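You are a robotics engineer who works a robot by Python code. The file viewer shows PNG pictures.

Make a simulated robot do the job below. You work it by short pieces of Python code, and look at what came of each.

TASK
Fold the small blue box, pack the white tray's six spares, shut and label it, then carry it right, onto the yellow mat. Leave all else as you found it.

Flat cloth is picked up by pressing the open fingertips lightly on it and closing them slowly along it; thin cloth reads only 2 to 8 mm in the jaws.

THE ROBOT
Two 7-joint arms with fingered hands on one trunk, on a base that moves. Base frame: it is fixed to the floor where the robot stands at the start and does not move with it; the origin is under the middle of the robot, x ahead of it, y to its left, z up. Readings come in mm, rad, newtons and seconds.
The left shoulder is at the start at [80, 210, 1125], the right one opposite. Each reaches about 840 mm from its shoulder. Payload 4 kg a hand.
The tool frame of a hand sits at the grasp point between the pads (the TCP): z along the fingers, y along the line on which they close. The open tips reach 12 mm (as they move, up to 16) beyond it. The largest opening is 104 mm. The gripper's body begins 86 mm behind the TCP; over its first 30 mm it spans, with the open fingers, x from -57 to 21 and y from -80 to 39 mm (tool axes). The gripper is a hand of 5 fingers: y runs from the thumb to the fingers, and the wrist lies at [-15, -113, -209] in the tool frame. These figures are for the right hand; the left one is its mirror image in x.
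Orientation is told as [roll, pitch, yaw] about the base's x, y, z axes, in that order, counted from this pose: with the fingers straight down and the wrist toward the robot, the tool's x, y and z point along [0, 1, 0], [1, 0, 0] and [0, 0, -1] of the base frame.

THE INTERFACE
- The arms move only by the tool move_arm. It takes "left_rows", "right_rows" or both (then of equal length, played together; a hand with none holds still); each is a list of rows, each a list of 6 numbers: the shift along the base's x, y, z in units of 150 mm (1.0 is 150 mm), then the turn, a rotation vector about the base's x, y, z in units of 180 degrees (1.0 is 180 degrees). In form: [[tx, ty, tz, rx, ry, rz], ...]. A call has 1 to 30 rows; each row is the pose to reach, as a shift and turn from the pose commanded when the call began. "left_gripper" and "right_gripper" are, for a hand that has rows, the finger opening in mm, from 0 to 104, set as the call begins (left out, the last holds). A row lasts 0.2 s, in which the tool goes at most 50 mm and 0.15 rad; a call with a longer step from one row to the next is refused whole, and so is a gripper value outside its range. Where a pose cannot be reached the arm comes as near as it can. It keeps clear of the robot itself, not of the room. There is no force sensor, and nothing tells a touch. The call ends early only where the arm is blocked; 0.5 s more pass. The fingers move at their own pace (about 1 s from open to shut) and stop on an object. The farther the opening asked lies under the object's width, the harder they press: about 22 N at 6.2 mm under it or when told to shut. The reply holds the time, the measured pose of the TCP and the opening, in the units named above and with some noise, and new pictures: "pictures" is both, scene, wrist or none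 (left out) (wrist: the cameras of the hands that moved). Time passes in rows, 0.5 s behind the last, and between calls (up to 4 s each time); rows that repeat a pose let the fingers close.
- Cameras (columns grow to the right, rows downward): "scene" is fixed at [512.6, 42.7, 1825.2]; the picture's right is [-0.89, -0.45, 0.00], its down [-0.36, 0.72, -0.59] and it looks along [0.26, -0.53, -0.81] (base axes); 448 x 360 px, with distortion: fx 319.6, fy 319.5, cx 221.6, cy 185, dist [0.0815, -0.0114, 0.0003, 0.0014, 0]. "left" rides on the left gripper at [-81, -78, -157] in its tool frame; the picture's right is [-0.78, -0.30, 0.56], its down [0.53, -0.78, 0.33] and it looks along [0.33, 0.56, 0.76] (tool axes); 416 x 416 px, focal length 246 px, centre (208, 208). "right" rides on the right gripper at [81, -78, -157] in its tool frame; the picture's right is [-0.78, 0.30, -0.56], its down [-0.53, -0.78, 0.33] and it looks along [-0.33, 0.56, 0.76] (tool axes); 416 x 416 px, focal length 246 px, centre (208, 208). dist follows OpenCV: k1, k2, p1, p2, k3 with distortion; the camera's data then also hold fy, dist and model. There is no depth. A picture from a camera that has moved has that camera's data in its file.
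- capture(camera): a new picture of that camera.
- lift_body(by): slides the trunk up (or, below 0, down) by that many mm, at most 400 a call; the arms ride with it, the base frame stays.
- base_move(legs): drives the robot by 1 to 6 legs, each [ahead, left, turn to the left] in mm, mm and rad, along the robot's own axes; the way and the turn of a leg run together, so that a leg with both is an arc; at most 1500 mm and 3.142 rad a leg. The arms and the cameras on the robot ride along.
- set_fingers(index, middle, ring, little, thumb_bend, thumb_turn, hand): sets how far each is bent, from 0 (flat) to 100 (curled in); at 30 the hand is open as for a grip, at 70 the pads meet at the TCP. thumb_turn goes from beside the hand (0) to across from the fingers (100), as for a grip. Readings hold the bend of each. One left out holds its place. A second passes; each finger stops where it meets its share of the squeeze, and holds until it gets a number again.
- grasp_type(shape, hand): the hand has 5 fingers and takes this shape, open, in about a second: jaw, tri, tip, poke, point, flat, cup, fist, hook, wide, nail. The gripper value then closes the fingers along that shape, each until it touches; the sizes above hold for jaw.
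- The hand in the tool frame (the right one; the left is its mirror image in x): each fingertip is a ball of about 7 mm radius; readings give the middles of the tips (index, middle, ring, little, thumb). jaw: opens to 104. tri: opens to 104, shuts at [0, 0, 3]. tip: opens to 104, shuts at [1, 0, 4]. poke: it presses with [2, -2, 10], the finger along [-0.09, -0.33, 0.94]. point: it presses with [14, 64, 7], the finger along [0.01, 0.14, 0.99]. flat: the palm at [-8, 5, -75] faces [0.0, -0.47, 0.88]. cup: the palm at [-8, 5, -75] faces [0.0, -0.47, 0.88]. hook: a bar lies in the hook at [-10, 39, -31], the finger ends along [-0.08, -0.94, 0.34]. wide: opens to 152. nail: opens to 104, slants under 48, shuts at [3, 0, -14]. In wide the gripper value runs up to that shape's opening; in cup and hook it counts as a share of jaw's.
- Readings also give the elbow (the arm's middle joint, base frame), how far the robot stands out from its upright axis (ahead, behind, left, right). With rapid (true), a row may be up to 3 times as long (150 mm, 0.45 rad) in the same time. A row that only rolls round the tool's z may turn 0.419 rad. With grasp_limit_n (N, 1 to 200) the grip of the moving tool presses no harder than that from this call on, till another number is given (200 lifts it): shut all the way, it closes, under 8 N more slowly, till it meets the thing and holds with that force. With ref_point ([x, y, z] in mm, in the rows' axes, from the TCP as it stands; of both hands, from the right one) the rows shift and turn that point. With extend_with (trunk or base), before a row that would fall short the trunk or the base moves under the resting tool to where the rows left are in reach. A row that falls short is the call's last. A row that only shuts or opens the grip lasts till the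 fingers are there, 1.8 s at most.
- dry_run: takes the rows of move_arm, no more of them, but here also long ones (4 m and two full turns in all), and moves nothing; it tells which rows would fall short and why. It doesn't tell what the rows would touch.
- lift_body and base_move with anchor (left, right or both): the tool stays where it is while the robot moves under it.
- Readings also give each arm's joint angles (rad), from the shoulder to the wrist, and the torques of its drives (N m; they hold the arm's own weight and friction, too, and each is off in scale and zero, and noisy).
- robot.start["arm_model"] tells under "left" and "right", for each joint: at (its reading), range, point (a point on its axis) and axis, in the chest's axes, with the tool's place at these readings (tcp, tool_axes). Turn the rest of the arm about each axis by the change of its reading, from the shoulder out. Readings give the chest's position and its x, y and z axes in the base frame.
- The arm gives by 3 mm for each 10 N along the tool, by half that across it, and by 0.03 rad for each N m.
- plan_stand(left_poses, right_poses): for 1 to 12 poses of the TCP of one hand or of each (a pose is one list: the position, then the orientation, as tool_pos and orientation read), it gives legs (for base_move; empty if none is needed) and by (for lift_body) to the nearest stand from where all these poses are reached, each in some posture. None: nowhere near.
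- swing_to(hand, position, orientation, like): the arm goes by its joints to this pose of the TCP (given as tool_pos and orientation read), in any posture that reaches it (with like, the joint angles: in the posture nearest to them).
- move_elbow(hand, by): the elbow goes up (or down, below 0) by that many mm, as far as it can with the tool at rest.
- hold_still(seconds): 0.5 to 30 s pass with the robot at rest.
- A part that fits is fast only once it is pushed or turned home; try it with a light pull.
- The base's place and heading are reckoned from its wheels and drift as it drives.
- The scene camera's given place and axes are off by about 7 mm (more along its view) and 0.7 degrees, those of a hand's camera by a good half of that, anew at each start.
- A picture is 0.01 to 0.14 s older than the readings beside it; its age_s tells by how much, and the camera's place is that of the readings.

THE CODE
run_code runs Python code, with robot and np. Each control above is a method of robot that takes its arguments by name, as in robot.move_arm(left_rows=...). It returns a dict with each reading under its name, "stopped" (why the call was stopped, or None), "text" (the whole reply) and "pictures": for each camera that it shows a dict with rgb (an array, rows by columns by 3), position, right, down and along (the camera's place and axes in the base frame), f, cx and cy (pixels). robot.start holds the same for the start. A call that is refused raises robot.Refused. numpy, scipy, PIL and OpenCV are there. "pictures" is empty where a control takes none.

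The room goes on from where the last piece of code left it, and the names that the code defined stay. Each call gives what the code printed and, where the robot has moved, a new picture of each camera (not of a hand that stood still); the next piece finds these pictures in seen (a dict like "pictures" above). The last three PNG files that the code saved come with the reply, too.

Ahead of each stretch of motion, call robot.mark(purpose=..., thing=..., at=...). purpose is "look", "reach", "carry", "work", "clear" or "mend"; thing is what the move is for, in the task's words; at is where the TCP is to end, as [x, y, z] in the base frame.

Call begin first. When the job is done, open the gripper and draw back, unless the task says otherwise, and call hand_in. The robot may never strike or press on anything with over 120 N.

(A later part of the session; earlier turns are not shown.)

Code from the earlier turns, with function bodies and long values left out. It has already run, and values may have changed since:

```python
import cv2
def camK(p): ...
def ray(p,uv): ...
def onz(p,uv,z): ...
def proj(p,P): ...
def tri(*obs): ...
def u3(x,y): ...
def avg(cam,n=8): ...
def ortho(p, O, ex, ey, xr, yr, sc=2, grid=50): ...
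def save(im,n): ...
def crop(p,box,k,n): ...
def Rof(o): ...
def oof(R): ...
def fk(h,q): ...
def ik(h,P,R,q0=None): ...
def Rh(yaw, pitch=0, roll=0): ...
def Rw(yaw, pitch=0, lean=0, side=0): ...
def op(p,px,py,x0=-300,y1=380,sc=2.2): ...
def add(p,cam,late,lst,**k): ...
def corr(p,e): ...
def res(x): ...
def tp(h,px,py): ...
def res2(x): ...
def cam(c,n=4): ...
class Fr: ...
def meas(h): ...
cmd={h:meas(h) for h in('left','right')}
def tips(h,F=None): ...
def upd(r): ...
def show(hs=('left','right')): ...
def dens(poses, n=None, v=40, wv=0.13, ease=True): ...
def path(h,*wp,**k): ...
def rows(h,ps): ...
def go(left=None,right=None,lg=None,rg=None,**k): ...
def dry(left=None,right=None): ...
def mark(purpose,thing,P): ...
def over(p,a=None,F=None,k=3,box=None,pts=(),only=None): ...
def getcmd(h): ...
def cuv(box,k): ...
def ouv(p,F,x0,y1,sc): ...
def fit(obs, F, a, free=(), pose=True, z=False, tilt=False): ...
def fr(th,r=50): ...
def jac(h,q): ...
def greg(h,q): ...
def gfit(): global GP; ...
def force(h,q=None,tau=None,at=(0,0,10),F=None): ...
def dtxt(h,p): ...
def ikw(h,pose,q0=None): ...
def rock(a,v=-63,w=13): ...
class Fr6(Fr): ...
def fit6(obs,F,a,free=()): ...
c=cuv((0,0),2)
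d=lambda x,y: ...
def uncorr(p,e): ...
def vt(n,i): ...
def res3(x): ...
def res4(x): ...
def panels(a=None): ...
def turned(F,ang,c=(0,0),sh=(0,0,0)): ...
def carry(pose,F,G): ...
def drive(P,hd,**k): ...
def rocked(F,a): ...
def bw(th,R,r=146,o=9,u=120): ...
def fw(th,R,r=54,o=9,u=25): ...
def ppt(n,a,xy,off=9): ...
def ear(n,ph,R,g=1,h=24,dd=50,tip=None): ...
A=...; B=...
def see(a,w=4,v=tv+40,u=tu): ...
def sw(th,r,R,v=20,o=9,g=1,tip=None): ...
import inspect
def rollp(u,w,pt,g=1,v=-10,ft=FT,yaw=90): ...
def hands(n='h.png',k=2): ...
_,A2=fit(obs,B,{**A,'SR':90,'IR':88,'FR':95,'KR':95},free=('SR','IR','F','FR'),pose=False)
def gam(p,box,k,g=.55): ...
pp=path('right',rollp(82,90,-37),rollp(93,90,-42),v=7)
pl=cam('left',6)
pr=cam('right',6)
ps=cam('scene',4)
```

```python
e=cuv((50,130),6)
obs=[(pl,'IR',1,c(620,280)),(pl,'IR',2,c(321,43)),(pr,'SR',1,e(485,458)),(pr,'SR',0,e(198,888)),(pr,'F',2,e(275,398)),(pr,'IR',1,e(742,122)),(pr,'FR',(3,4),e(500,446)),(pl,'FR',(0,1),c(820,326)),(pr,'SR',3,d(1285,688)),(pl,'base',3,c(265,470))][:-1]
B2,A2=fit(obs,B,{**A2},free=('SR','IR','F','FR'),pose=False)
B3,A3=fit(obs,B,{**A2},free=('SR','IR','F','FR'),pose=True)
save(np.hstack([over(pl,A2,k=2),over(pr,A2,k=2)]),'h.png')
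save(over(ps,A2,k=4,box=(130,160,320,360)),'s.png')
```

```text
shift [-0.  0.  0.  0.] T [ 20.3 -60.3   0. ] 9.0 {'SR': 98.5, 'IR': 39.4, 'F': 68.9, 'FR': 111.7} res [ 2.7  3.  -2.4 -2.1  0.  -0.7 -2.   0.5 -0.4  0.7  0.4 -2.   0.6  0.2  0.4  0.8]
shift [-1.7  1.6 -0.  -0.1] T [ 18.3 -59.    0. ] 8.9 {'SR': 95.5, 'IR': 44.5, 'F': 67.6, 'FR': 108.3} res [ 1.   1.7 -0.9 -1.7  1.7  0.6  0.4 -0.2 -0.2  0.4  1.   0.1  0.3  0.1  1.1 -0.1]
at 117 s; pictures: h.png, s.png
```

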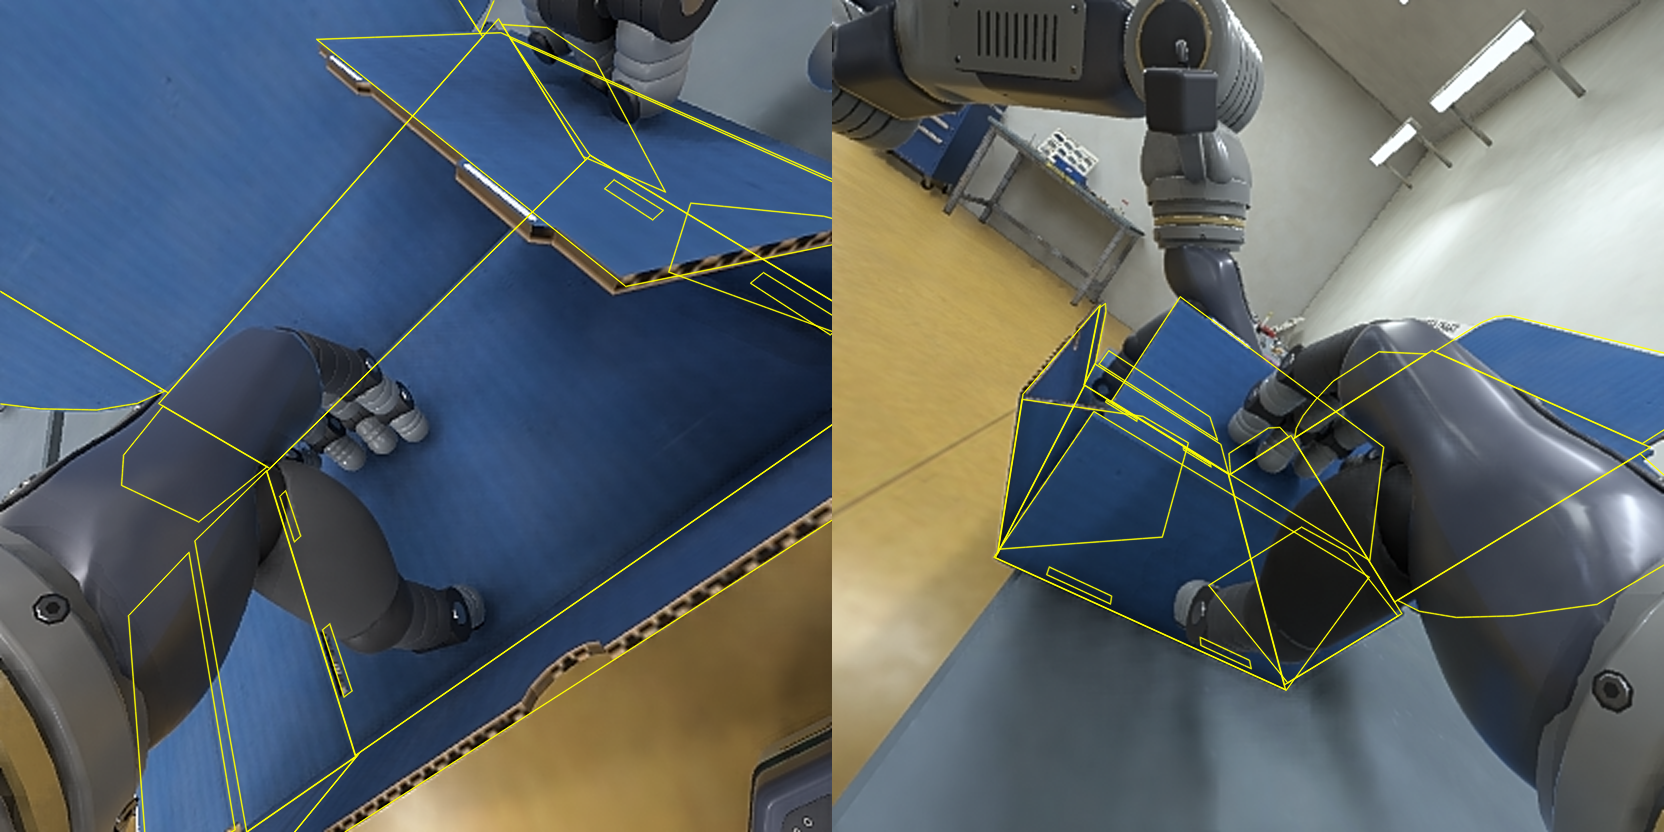

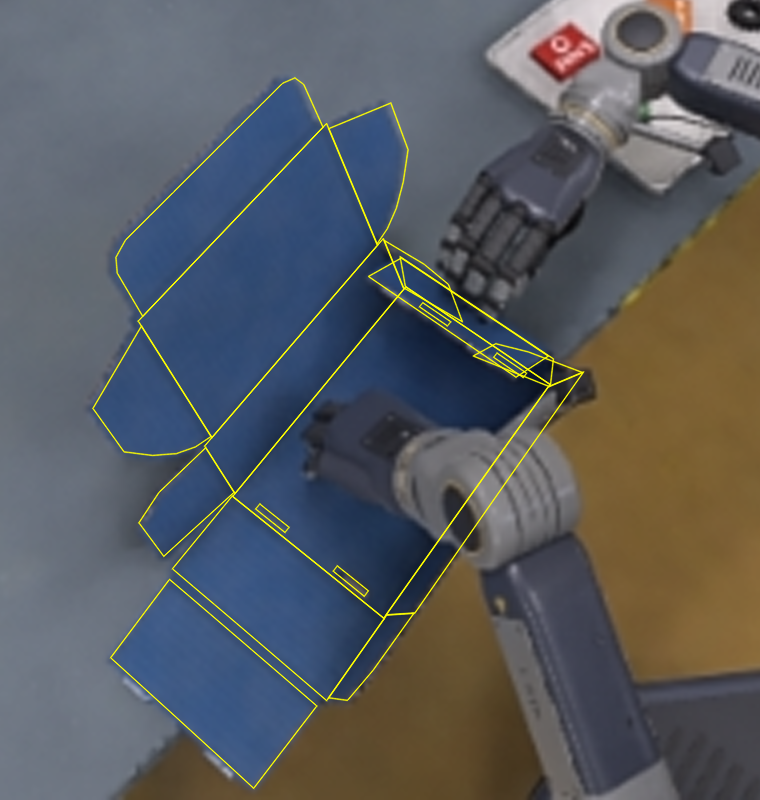

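```python
A.update({k:A2[k] for k in('F',)})
pp=path('right',rollp(106,104,-45,v=-12),rollp(107,116,-48,v=-15),rollp(88,104,-46,v=-15),rollp(77,89,-37,v=-15),rollp(75,82,-34,v=-15),v=12,wv=.08)
print(len(pp),dtxt('right',pp))
mark('mend','right side wall of the small blue box',pp[-1][0])
go(right=pp)
show(['right']); print(force('right'),force('left'))
pl=cam('left',6);pr=cam('right',6);ps=cam('scene',4)
hands()
save(gam(pr,(50,130,190,300),6,.6),'b.png')
```

```text
7 every row is in reach
t 119.1 stopped None
right tcp [107.9 -15.3  70.1] err [ 0.8 -0.3  4.9] rot [ 0.7 -0.   0. ] gap 60.7 bend [47.0, 45.0, 47.0, 48.0, 47.0, 100.0]
  tips [[74.9, -21.8, 88.5], [72.9, -4.4, 90.1], [76.8, 11.6, 90.8], [83.6, 28.1, 101.3], [136.8, -14.8, 46.6]]
  q [0.941, 0.836, -1.328, 1.255, 2.056, -1.354, -1.536] tau [-0.09, 8.94, 0.37, 0.89, -1.1, -0.16, -0.03]
[  1.2  -0.4 -11.2] [ -0.6  -3.7 -21.8]
at 119 s; pictures: scene, right, h.png, b.png
```

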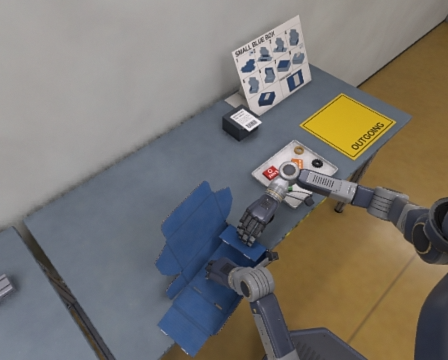

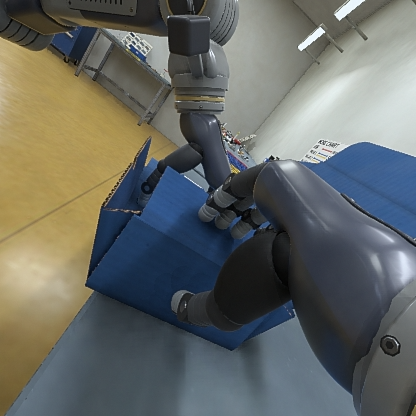

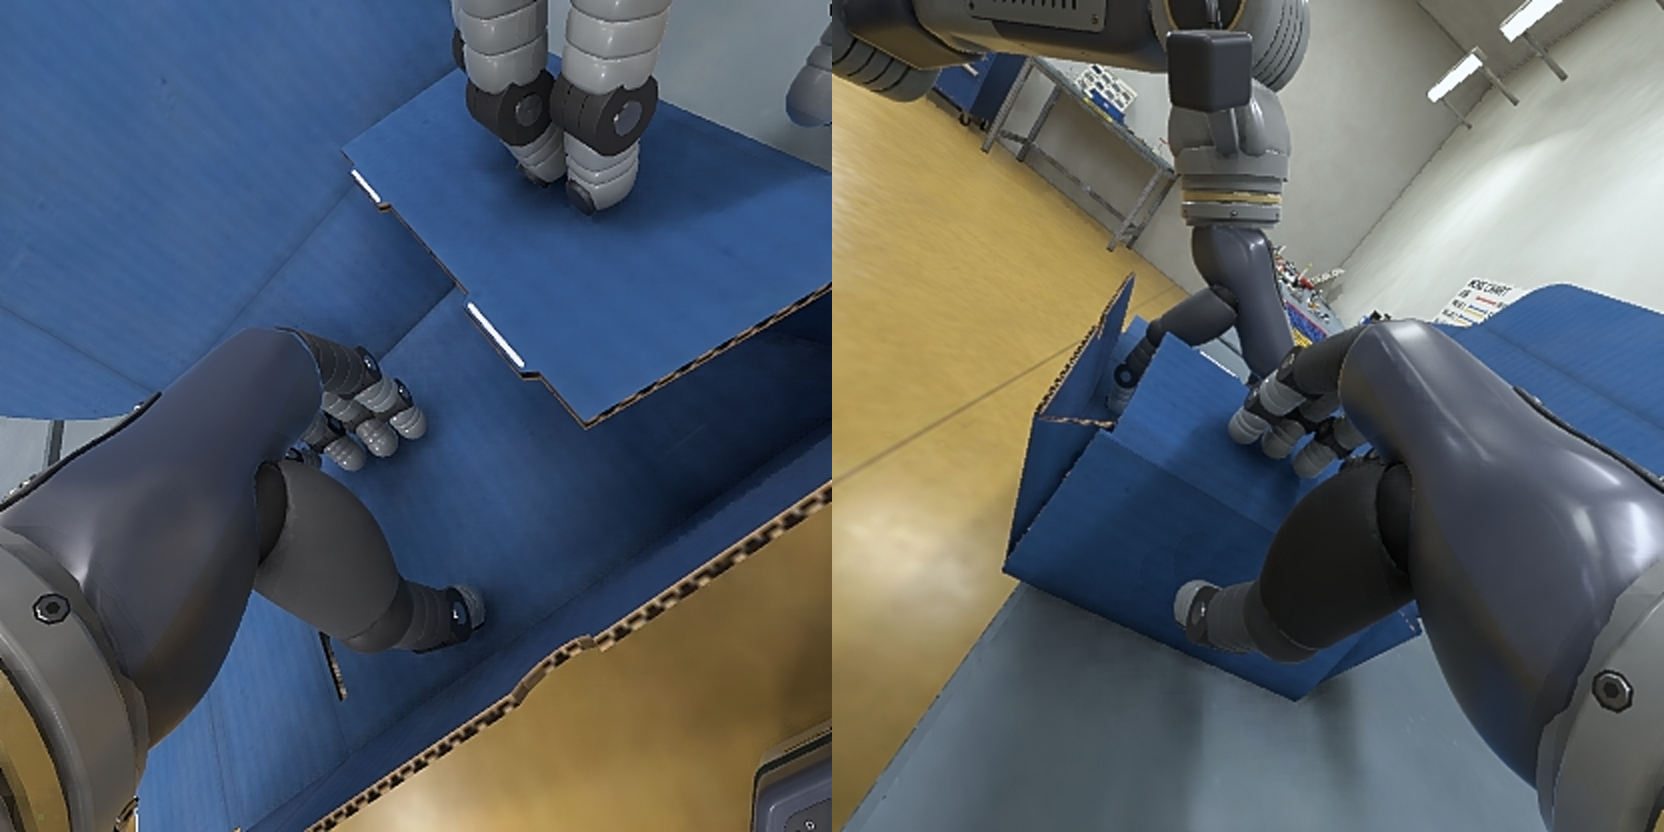

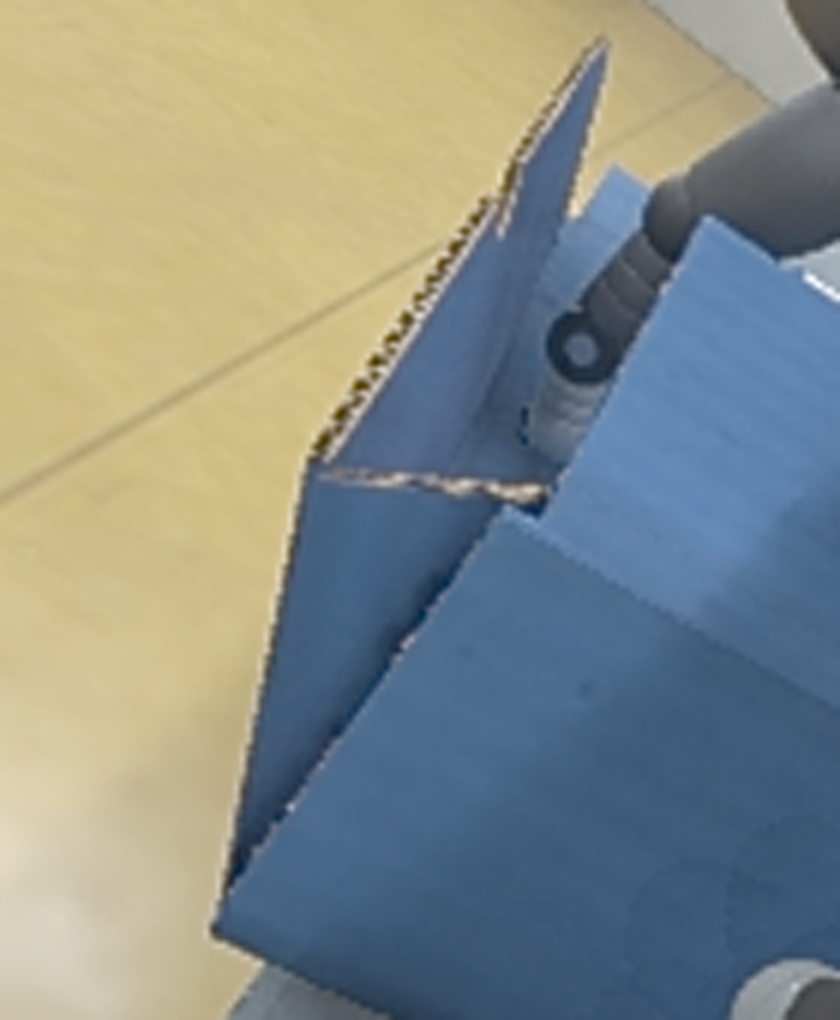

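```python
obs=[(pl,'IR',1,c(585,422)),(pl,'IR',2,c(342,149)),(pr,'SR',1,e(505,505)),(pr,'SR',0,e(215,933)),(pr,'F',2,e(315,458)),(pr,'F',3,e(605,40)),(pr,'IR',1,e(706,215)),(pr,'FR',(3,4),e(520,492)),(pl,'FR',(0,1),c(820,340)),(pr,'SR',3,d(1296,700)),(pr,'K',2,d(1421,628))]
obs=[o for o in obs if not(o[1]=='F' and o[2]==3)]
B2,A2=fit(obs,B,{**A2},free=('SR','IR','F','FR','K'),pose=False)
B3,A3=fit(obs,B,{**A2},free=('SR','IR','F','FR','K'),pose=True)
save(np.hstack([over(pl,A2,k=2),over(pr,A2,k=2)]),'h.png')
save(over(ps,A2,k=4,box=(130,160,320,360)),'s.png')
```

```text
shift [-0.  0. -0. -0.] T [ 20.3 -60.3   0. ] 9.0 {'SR': 97.9, 'IR': 65.3, 'F': 71.1, 'FR': 117.1, 'K': 76.6} res [ 2.5  3.2 -0.9 -1.5  2.3  0.1 -0.  -0.2 -0.3  0.6  2.1 -0.9  0.4  0.2  2.3  1.6 -0.6  0.5]
shift [-0.8  0.5 -0.  -0.1] T [ 19.3 -59.9   0. ] 8.9 {'SR': 97.0, 'IR': 66.7, 'F': 70.8, 'FR': 115.2, 'K': 76.2} res [ 1.9  2.8 -0.5 -1.6  2.8  0.2  0.8 -1.  -0.1 -0.   2.3 -0.3  0.2  0.1  2.3  1.  -0.4  0.4]
at 119 s; pictures: h.png, s.png
```

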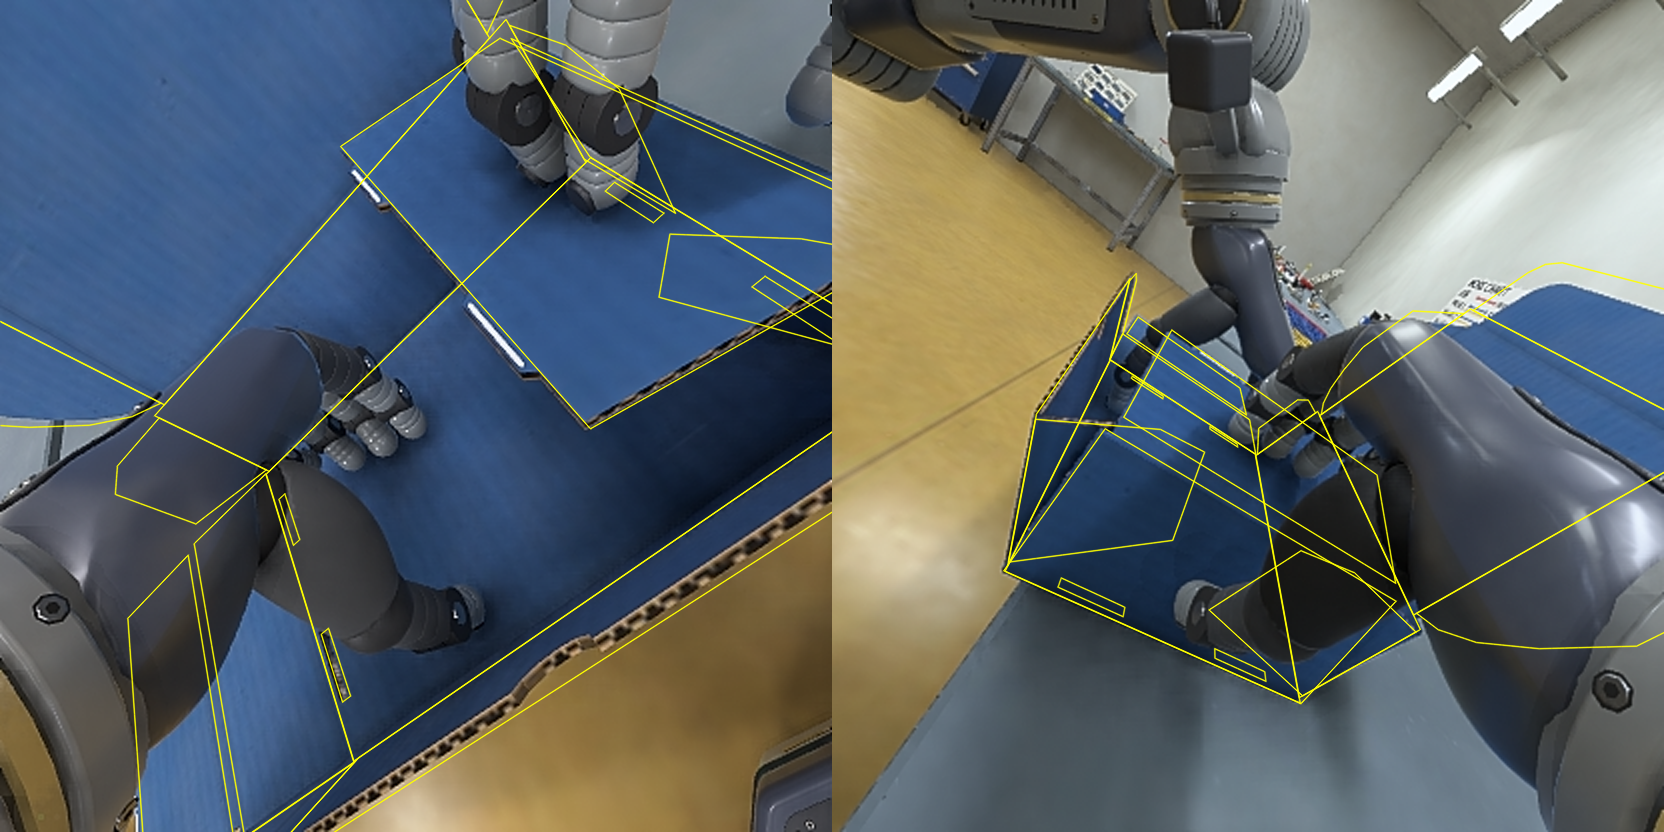

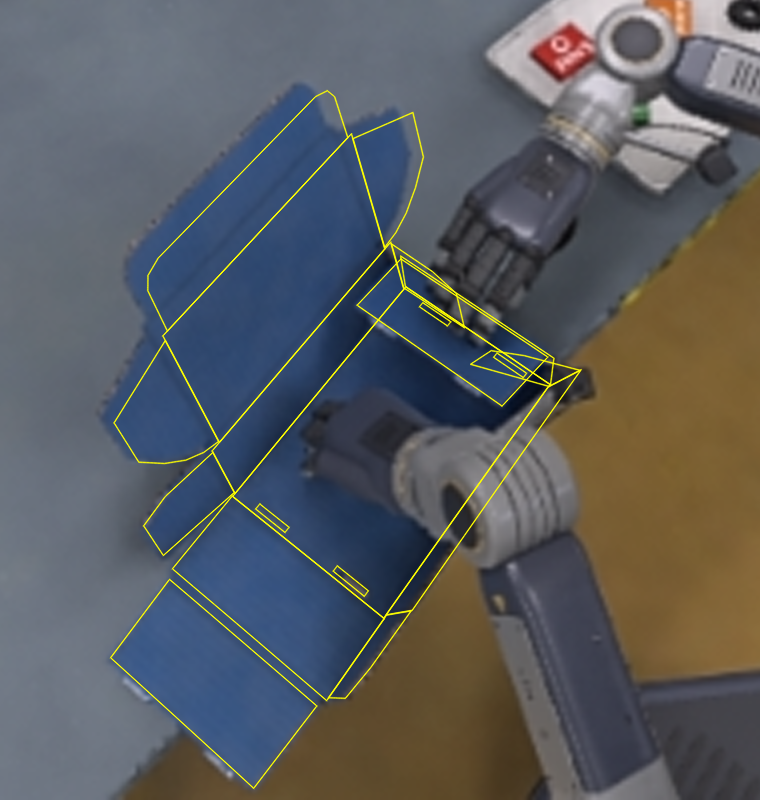

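```python
pp=path('right',rollp(75,74,-31,v=-15),v=4,wv=.08)
mark('work','right side wall of the small blue box',pp[-1][0])
go(right=pp)
show(['right']); print(force('right'),force('left'))
pl=cam('left',6);pr=cam('right',6);ps=cam('scene',4)
save(np.hstack([over(pl,A2,k=2,only=('F','IR','SR','FR','L')),over(pr,A2,k=2,only=('F','IR','SR','FR','LF'))]),'h.png')
save(gam(pr,(50,130,190,300),6,.6),'b.png')
```

```text
t 120.0 stopped None
right tcp [109.1 -15.5  69.5] err [ 1.2 -0.5 10.6] rot [ 1.3 -0.3 -0.1] gap 60.6 bend [47.0, 45.0, 47.0, 48.0, 47.0, 100.0]
  tips [[75.4, -22.0, 86.6], [73.3, -4.6, 88.1], [77.2, 11.3, 89.0], [83.6, 27.8, 99.8], [138.9, -15.1, 47.2]]
  q [0.942, 0.85, -1.339, 1.279, 2.026, -1.335, -1.506] tau [-0.37, 8.05, -2.77, -0.97, -3.84, -0.45, -0.11]
[  1.8  -1.  -23.3] [ -1.1  -3.5 -21. ]
at 120 s; pictures: scene, h.png, b.png
```

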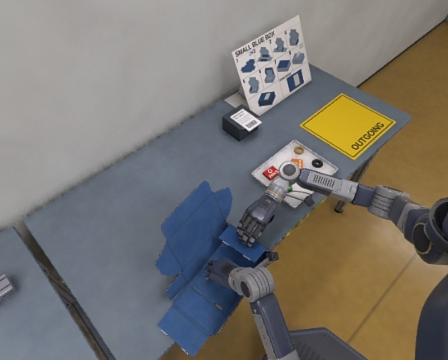

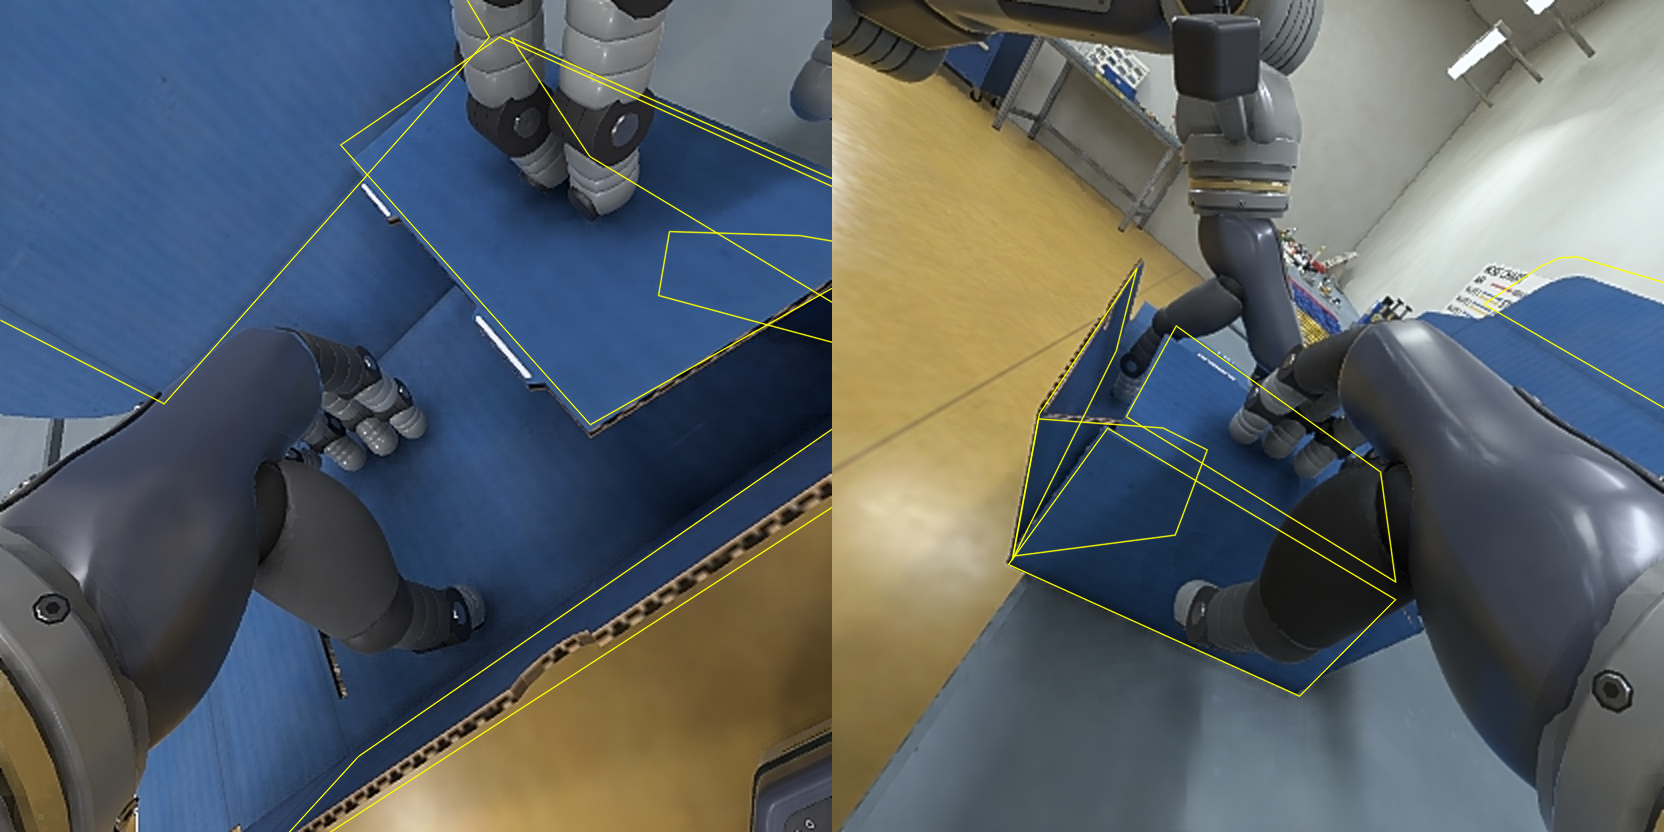

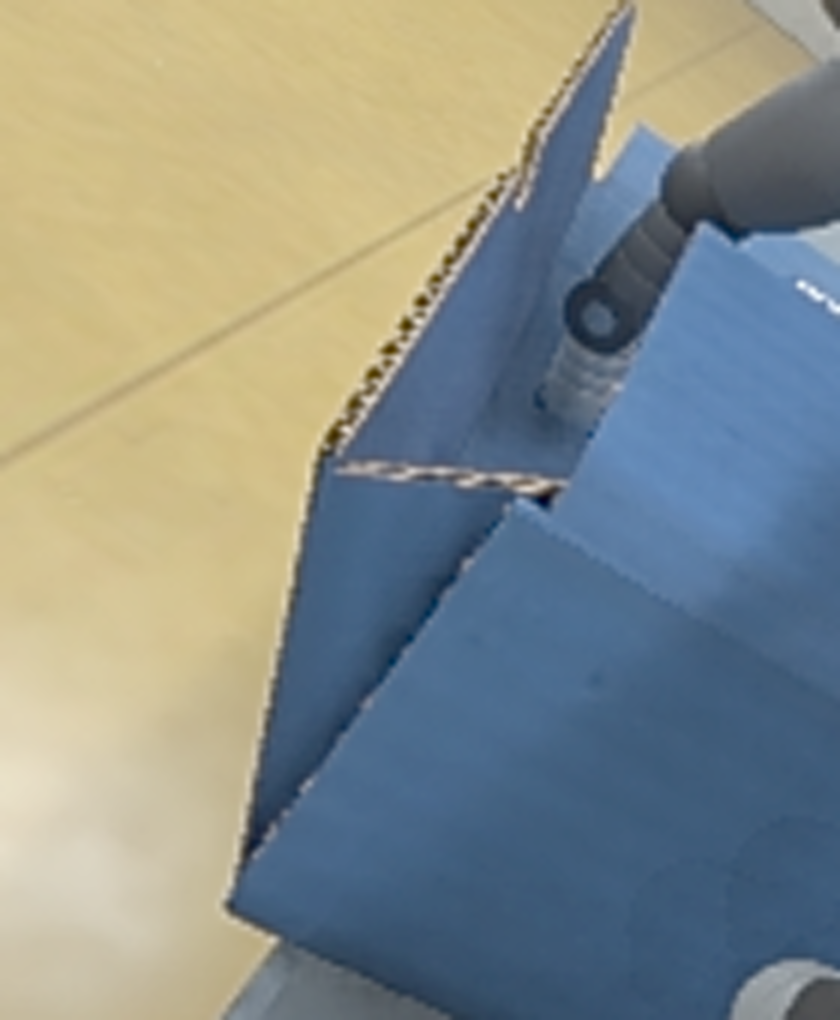

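```python
LT=np.array([0,55,3.])
def lp(u,v,w,pt,yaw=0,ft=LT): return B.pose((u,v,w),(yaw,pt,0),ft)
print(B.loc(cmd['left'][0]+cmd['left'][1]@LT), B.loc(meas('left')[0]+meas('left')[1]@LT))
pL=path('left',lp(-30,36,38,10),lp(-16,12,54,20),lp(-5,-10,42,20),lp(-5,-10,12,20),lp(-5,-10,-3,20),v=[30,28,22,18,10])
pR=path('right',rollp(75,82,-33,v=-15),n=2)
print(len(pL),dtxt('left',pL))
for p_ in pL: print(B.loc(p_[0]+p_[1]@LT).round(0),B.loc(p_[0]+p_[1]@[0,-56,2]).round(0),B.loc(p_[0]+p_[1]@[-81,-78,-157]).round(0))
```

```text
[-27.17  36.62  -9.1 ] [-25.07  38.42   9.68]
8 every row is in reach
[-30.  37.  19.] [-38. -73.  32.] [ 42. -82. 193.]
[-30.  36.  39.] [-30. -73.  61.] [ 51. -65. 221.]
[-19.  19.  54.] [-19. -87.  89.] [ 62. -59. 247.]
[-9. -2. 50.] [  -9. -106.   89.] [ 72. -72. 246.]
[ -5. -10.  37.] [  -5. -114.   76.] [ 76. -80. 233.]
[ -5. -10.  18.] [  -5. -114.   57.] [ 76. -80. 214.]
[ -5. -10.   5.] [  -5. -114.   44.] [ 76. -80. 201.]
[ -5. -10.  -3.] [  -5. -114.   36.] [ 76. -80. 193.]
at 120 s; pictures: scene
```

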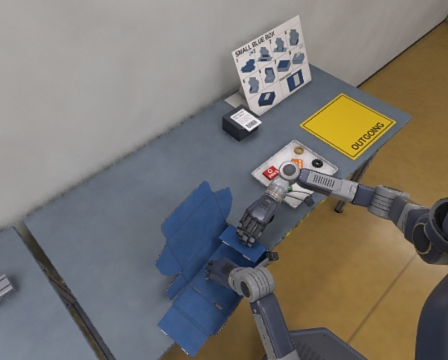

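```python
mark('mend','front wall of the small blue box',pL[-1][0])
go(left=pL,right=pR,lg=96)
show(); print(force('right'),force('left',at=LT))
def look(n=5,sc=(150,170,310,330)):
    global pl,pr,ps
    pl=cam('left',n);pr=cam('right',n);ps=cam('scene',n);hands()
    if sc: crop(ps,sc,5,'s.png')
look()
```

```text
t 122.1 stopped None
left tcp [ -5.4 -59.4  28.3] err [-0.4  1.2  9.7] rot [ 0.2 -2.   0.5] gap 92.7 bend [34.0, 36.0, 33.0, 34.0, 34.0, 98.0]
  tips [[-0.6, -10.0, 8.3], [-16.7, -11.3, 8.2], [-34.1, -6.3, 10.0], [-48.2, -2.4, 29.2], [-5.0, -114.2, 42.6]]
  q [-0.45, 0.407, -0.154, 1.693, -0.143, -1.829, 0.571] tau [-0.33, -0.01, -0.4, -1.63, 0.55, -0.48, -0.05]
right tcp [106.5 -15.8  70.8] err [-0.9 -0.8  5.1] rot [ 0.6 -0.3  0.3] gap 57.6 bend [48.0, 49.0, 47.0, 48.0, 47.0, 100.0]
  tips [[74.2, -21.6, 87.4], [77.2, -5.0, 87.3], [74.9, 10.8, 91.1], [81.4, 27.3, 101.8], [135.7, -15.0, 47.8]]
  q [0.941, 0.855, -1.347, 1.267, 2.059, -1.339, -1.529] tau [0.4, 10.61, 0.71, 0.29, -1.71, -0.37, 0.07]
[  4.5  -1.  -11.9] [  1.3   1.6 -18.4]
at 122 s; pictures: scene, right, left, h.png, s.png
```

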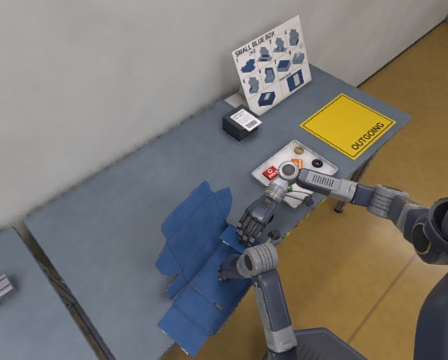

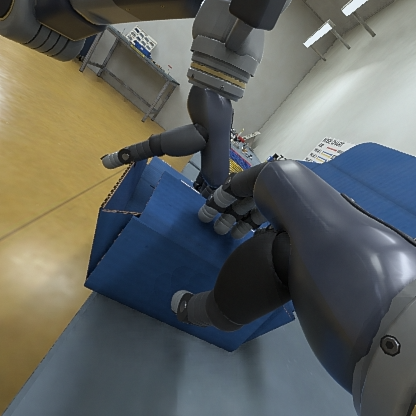

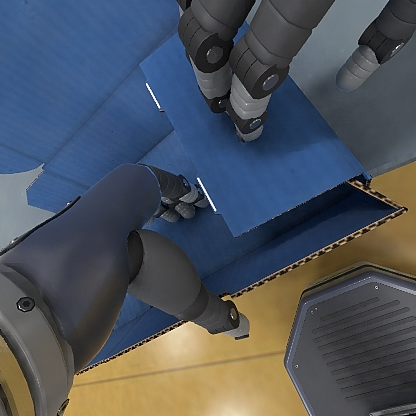

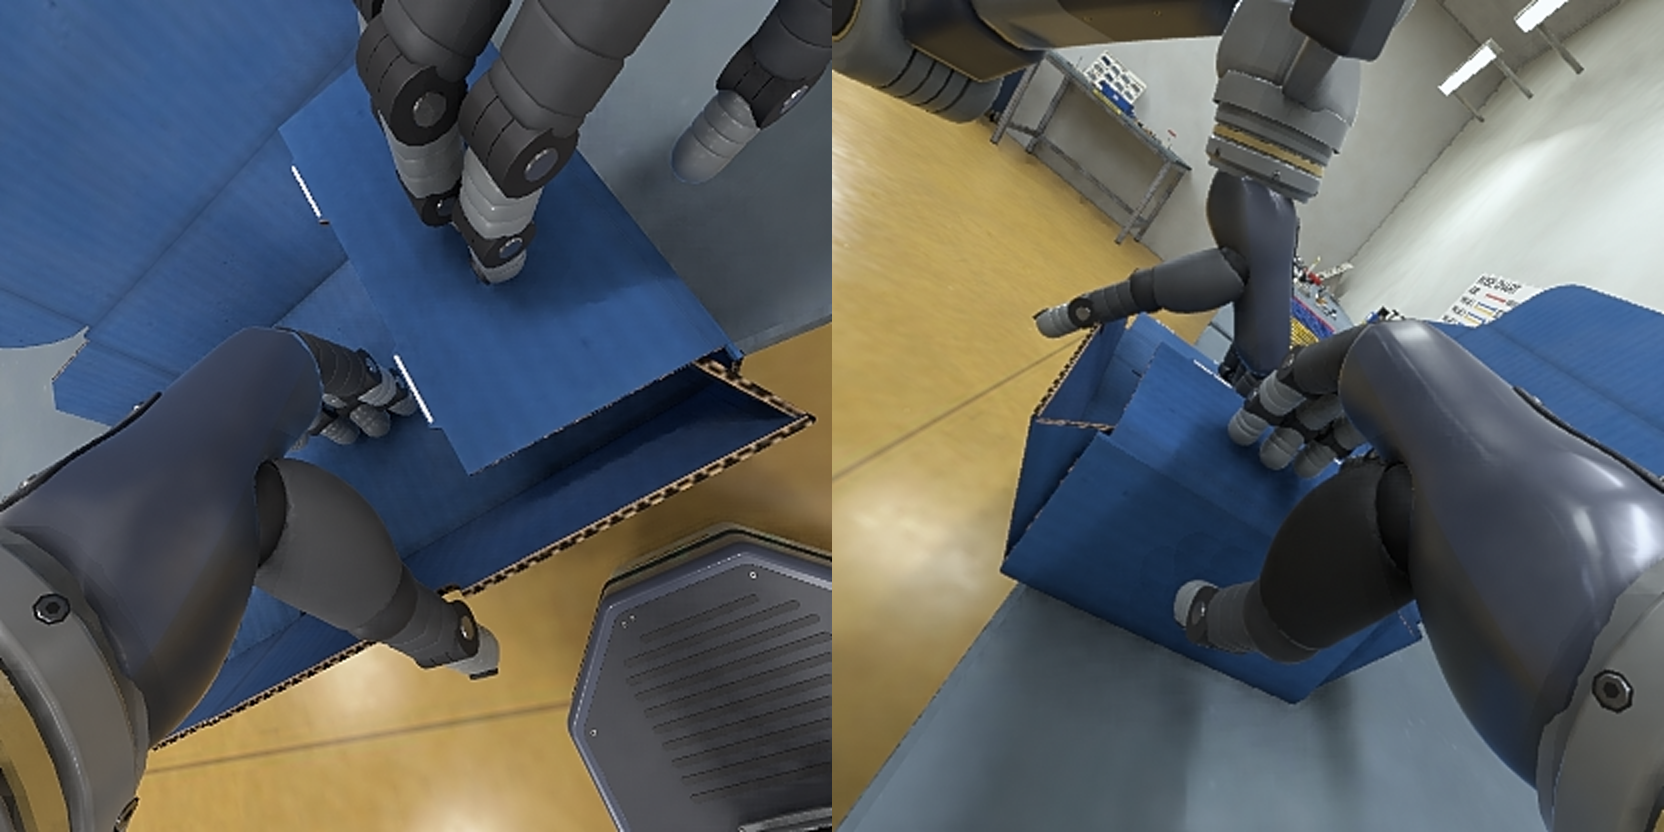

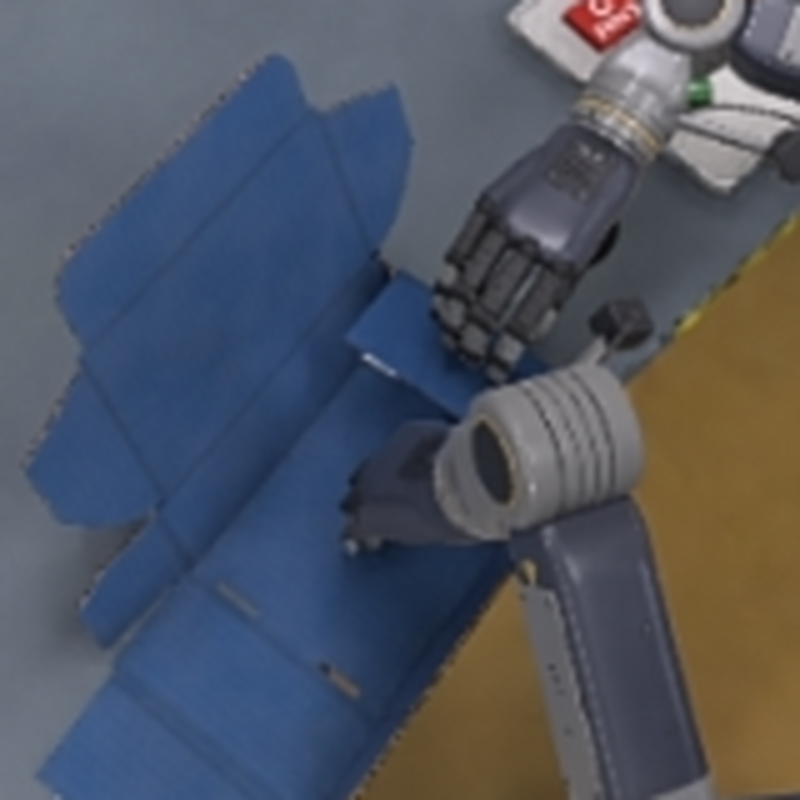

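```python
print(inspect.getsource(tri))
def t2(a,b):
    r=tri([(pl,c(*a)),(pr,d(*b))]);return r
for nm,a,b in[('tip',(482,655),(1051,321)),('dip',(465,630),(1083,313)),('mcp',(385,605),(1147,291)),('base',(268,510),(1240,272)),('Fcorner',(815,418),(1034,415)),('SRcorner',(744,356),(1098,433)),('IRcorner',(471,474),(1159,343))]:
    r=t2(a,b); X=r[0] if isinstance(r,tuple) else r
    P,R=meas('left'); print(nm,B.loc(X).round(1),'tool',(R.T@(X-P)).round(1), r[1:] if isinstance(r,tuple) else '')
save(gam(pr,(85,105,215,215),8,.7),'b.png')
save(gam(pl,(296,140,416,240),8,.6),'a.png')
```

```text
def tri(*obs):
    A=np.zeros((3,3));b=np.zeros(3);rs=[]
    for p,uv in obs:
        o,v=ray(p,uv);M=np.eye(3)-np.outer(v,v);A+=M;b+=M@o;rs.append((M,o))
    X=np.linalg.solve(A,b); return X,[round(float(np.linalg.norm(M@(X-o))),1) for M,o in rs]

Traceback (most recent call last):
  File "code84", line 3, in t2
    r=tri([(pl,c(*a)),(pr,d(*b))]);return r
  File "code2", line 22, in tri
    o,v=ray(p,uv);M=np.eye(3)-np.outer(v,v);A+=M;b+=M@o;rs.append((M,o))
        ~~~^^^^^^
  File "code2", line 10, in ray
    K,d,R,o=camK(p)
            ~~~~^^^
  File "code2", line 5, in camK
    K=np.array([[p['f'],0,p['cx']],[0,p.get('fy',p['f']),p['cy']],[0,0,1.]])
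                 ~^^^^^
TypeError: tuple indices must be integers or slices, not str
at 122 s; pictures: none, as the robot has not moved
```

```python
def t2(a,b): return tri((pl,c(*a)),(pr,d(*b)))
for nm,a,b in[('tip',(482,655),(1051,321)),('dip',(465,630),(1083,313)),('mcp',(385,605),(1147,291)),('base',(268,510),(1240,272)),('Fcorner',(815,418),(1034,415)),('SRcorner',(744,356),(1098,433)),('IRcorner',(471,474),(1159,343))]:
    X,r=t2(a,b)
    P,R=meas('left'); print(nm,B.loc(X).round(1),'tool',(R.T@(X-P)).round(1), r)
save(gam(pr,(85,105,215,215),8,.7),'b.png')
save(gam(pl,(296,140,416,240),8,.6),'a.png')
```

```text
tip [  -3.2 -116.    44.1] tool [ -1.7 -58.7   2.5] [0.8, 0.8]
dip [   3.8 -104.6   60.8] tool [ -8.6 -53.1 -17. ] [0.9, 0.9]
mcp [  0.3 -85.8  89.7] tool [ -4.9 -44.1 -50.2] [0.1, 0.1]
base [  8.8 -56.2 127.8] tool [-13.3 -27.9 -95.7] [1.2, 1.2]
Fcorner [112.5 -95.   63.1] tool [-117.3  -45.9  -22.8] [0.9, 0.9]
SRcorner [108.1 -74.7  67. ] tool [-113.   -27.7  -32.8] [0.9, 0.9]
IRcorner [ 37.4 -67.8  82.8] tool [-42.2 -25.3 -49.4] [1.4, 1.4]
at 122 s; pictures: b.png, a.png
```

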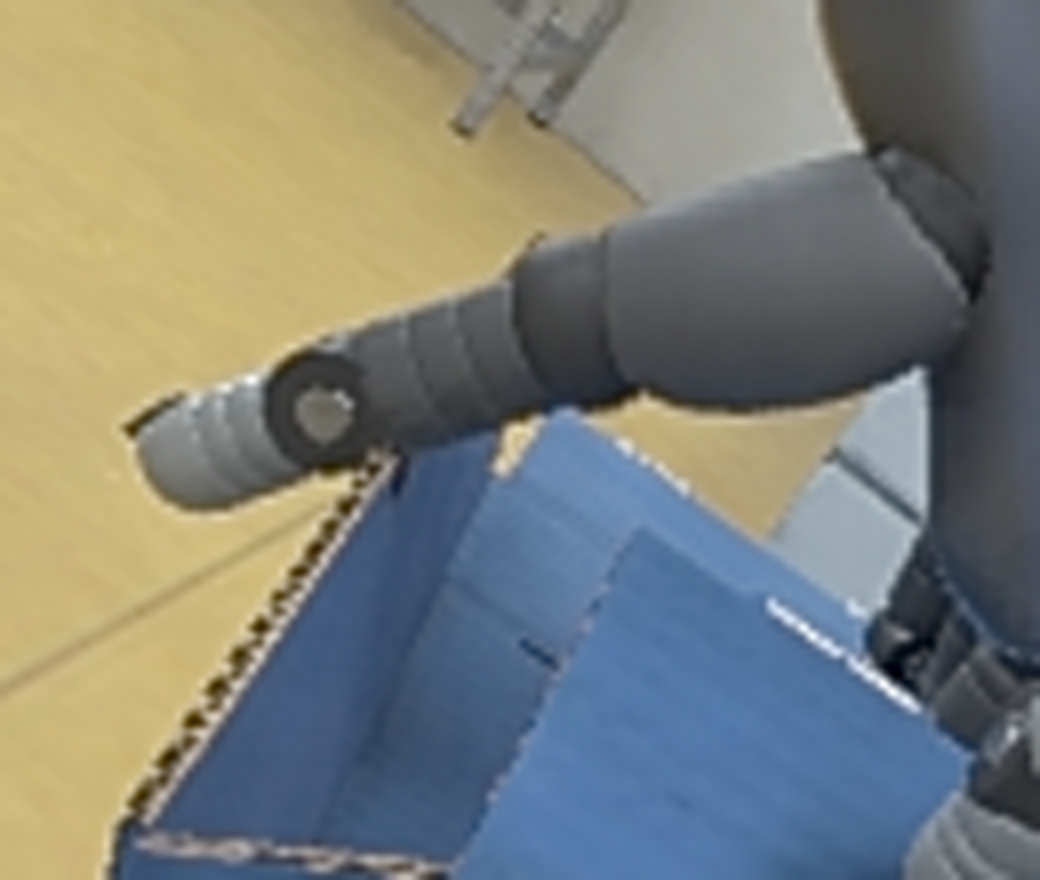

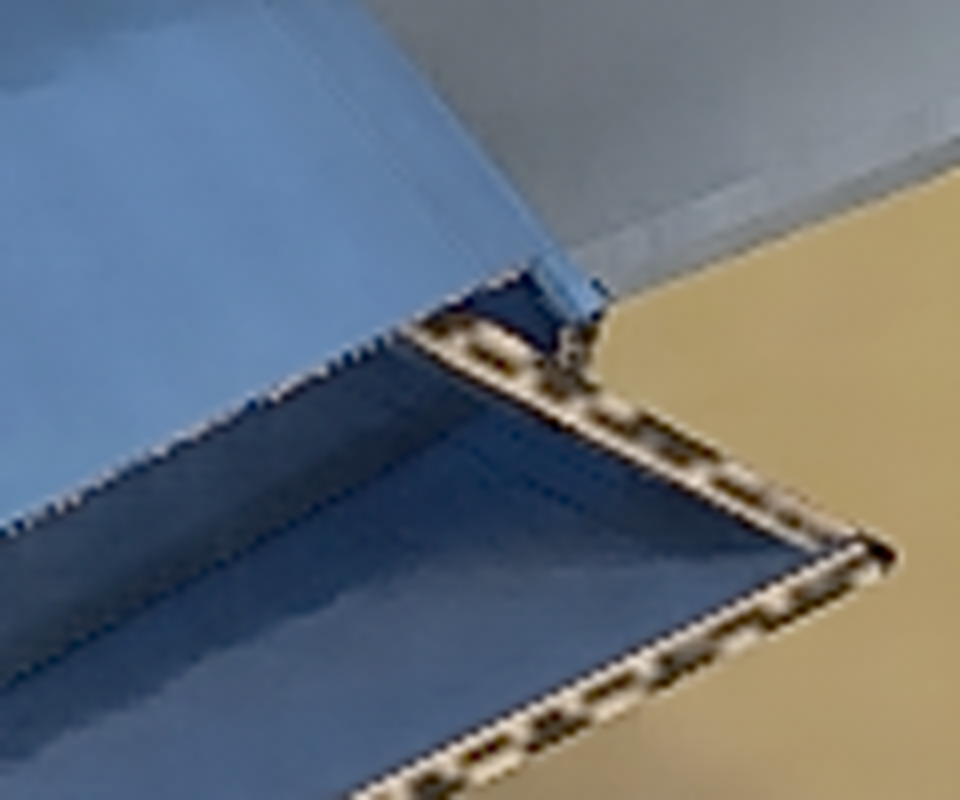

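```python
pR=path('right',rollp(83,94,-38,v=-15),n=2)
mark('mend','front wall of the small blue box',cmd['left'][0])
go(right=pR)
upd(robot.set_fingers(thumb_bend=49,hand='left'))
show(); print(force('right'),force('left',at=LT))
look(sc=None)
save(gam(pl,(276,130,416,250),7,.6),'a.png')
```

```text
t 124.2 stopped None
left tcp [ -5.4 -59.3  28.2] err [-0.4  1.3  9.6] rot [ 0.2 -2.2  0.5] gap 95.1 bend [34.0, 36.0, 33.0, 34.0, 35.0, 97.0]
  tips [[-1.2, -10.4, 8.7], [-16.7, -11.1, 8.2], [-34.1, -6.1, 10.1], [-48.1, -2.3, 29.3], [-3.7, -114.7, 44.7]]
  q [-0.452, 0.405, -0.155, 1.696, -0.147, -1.829, 0.571] tau [-0.13, 0.38, -0.51, -1.47, 1.0, 0.0, -0.08]
right tcp [112.9 -14.   75.5] err [-1.   1.   0.5] rot [0.2 0.3 0.3] gap 58.2 bend [48.0, 47.0, 47.0, 48.0, 47.0, 100.0]
  tips [[81.9, -19.6, 94.6], [81.9, -2.8, 95.8], [82.9, 12.8, 98.0], [90.2, 29.4, 108.0], [140.3, -13.5, 50.3]]
  q [0.946, 0.831, -1.312, 1.22, 2.11, -1.393, -1.574] tau [-0.27, 10.62, 4.06, 2.13, 1.65, 0.06, 0.06]
[1.5 0.9 0.8] [  3.4   2.6 -18.9]
at 124 s; pictures: scene, right, h.png, a.png
```

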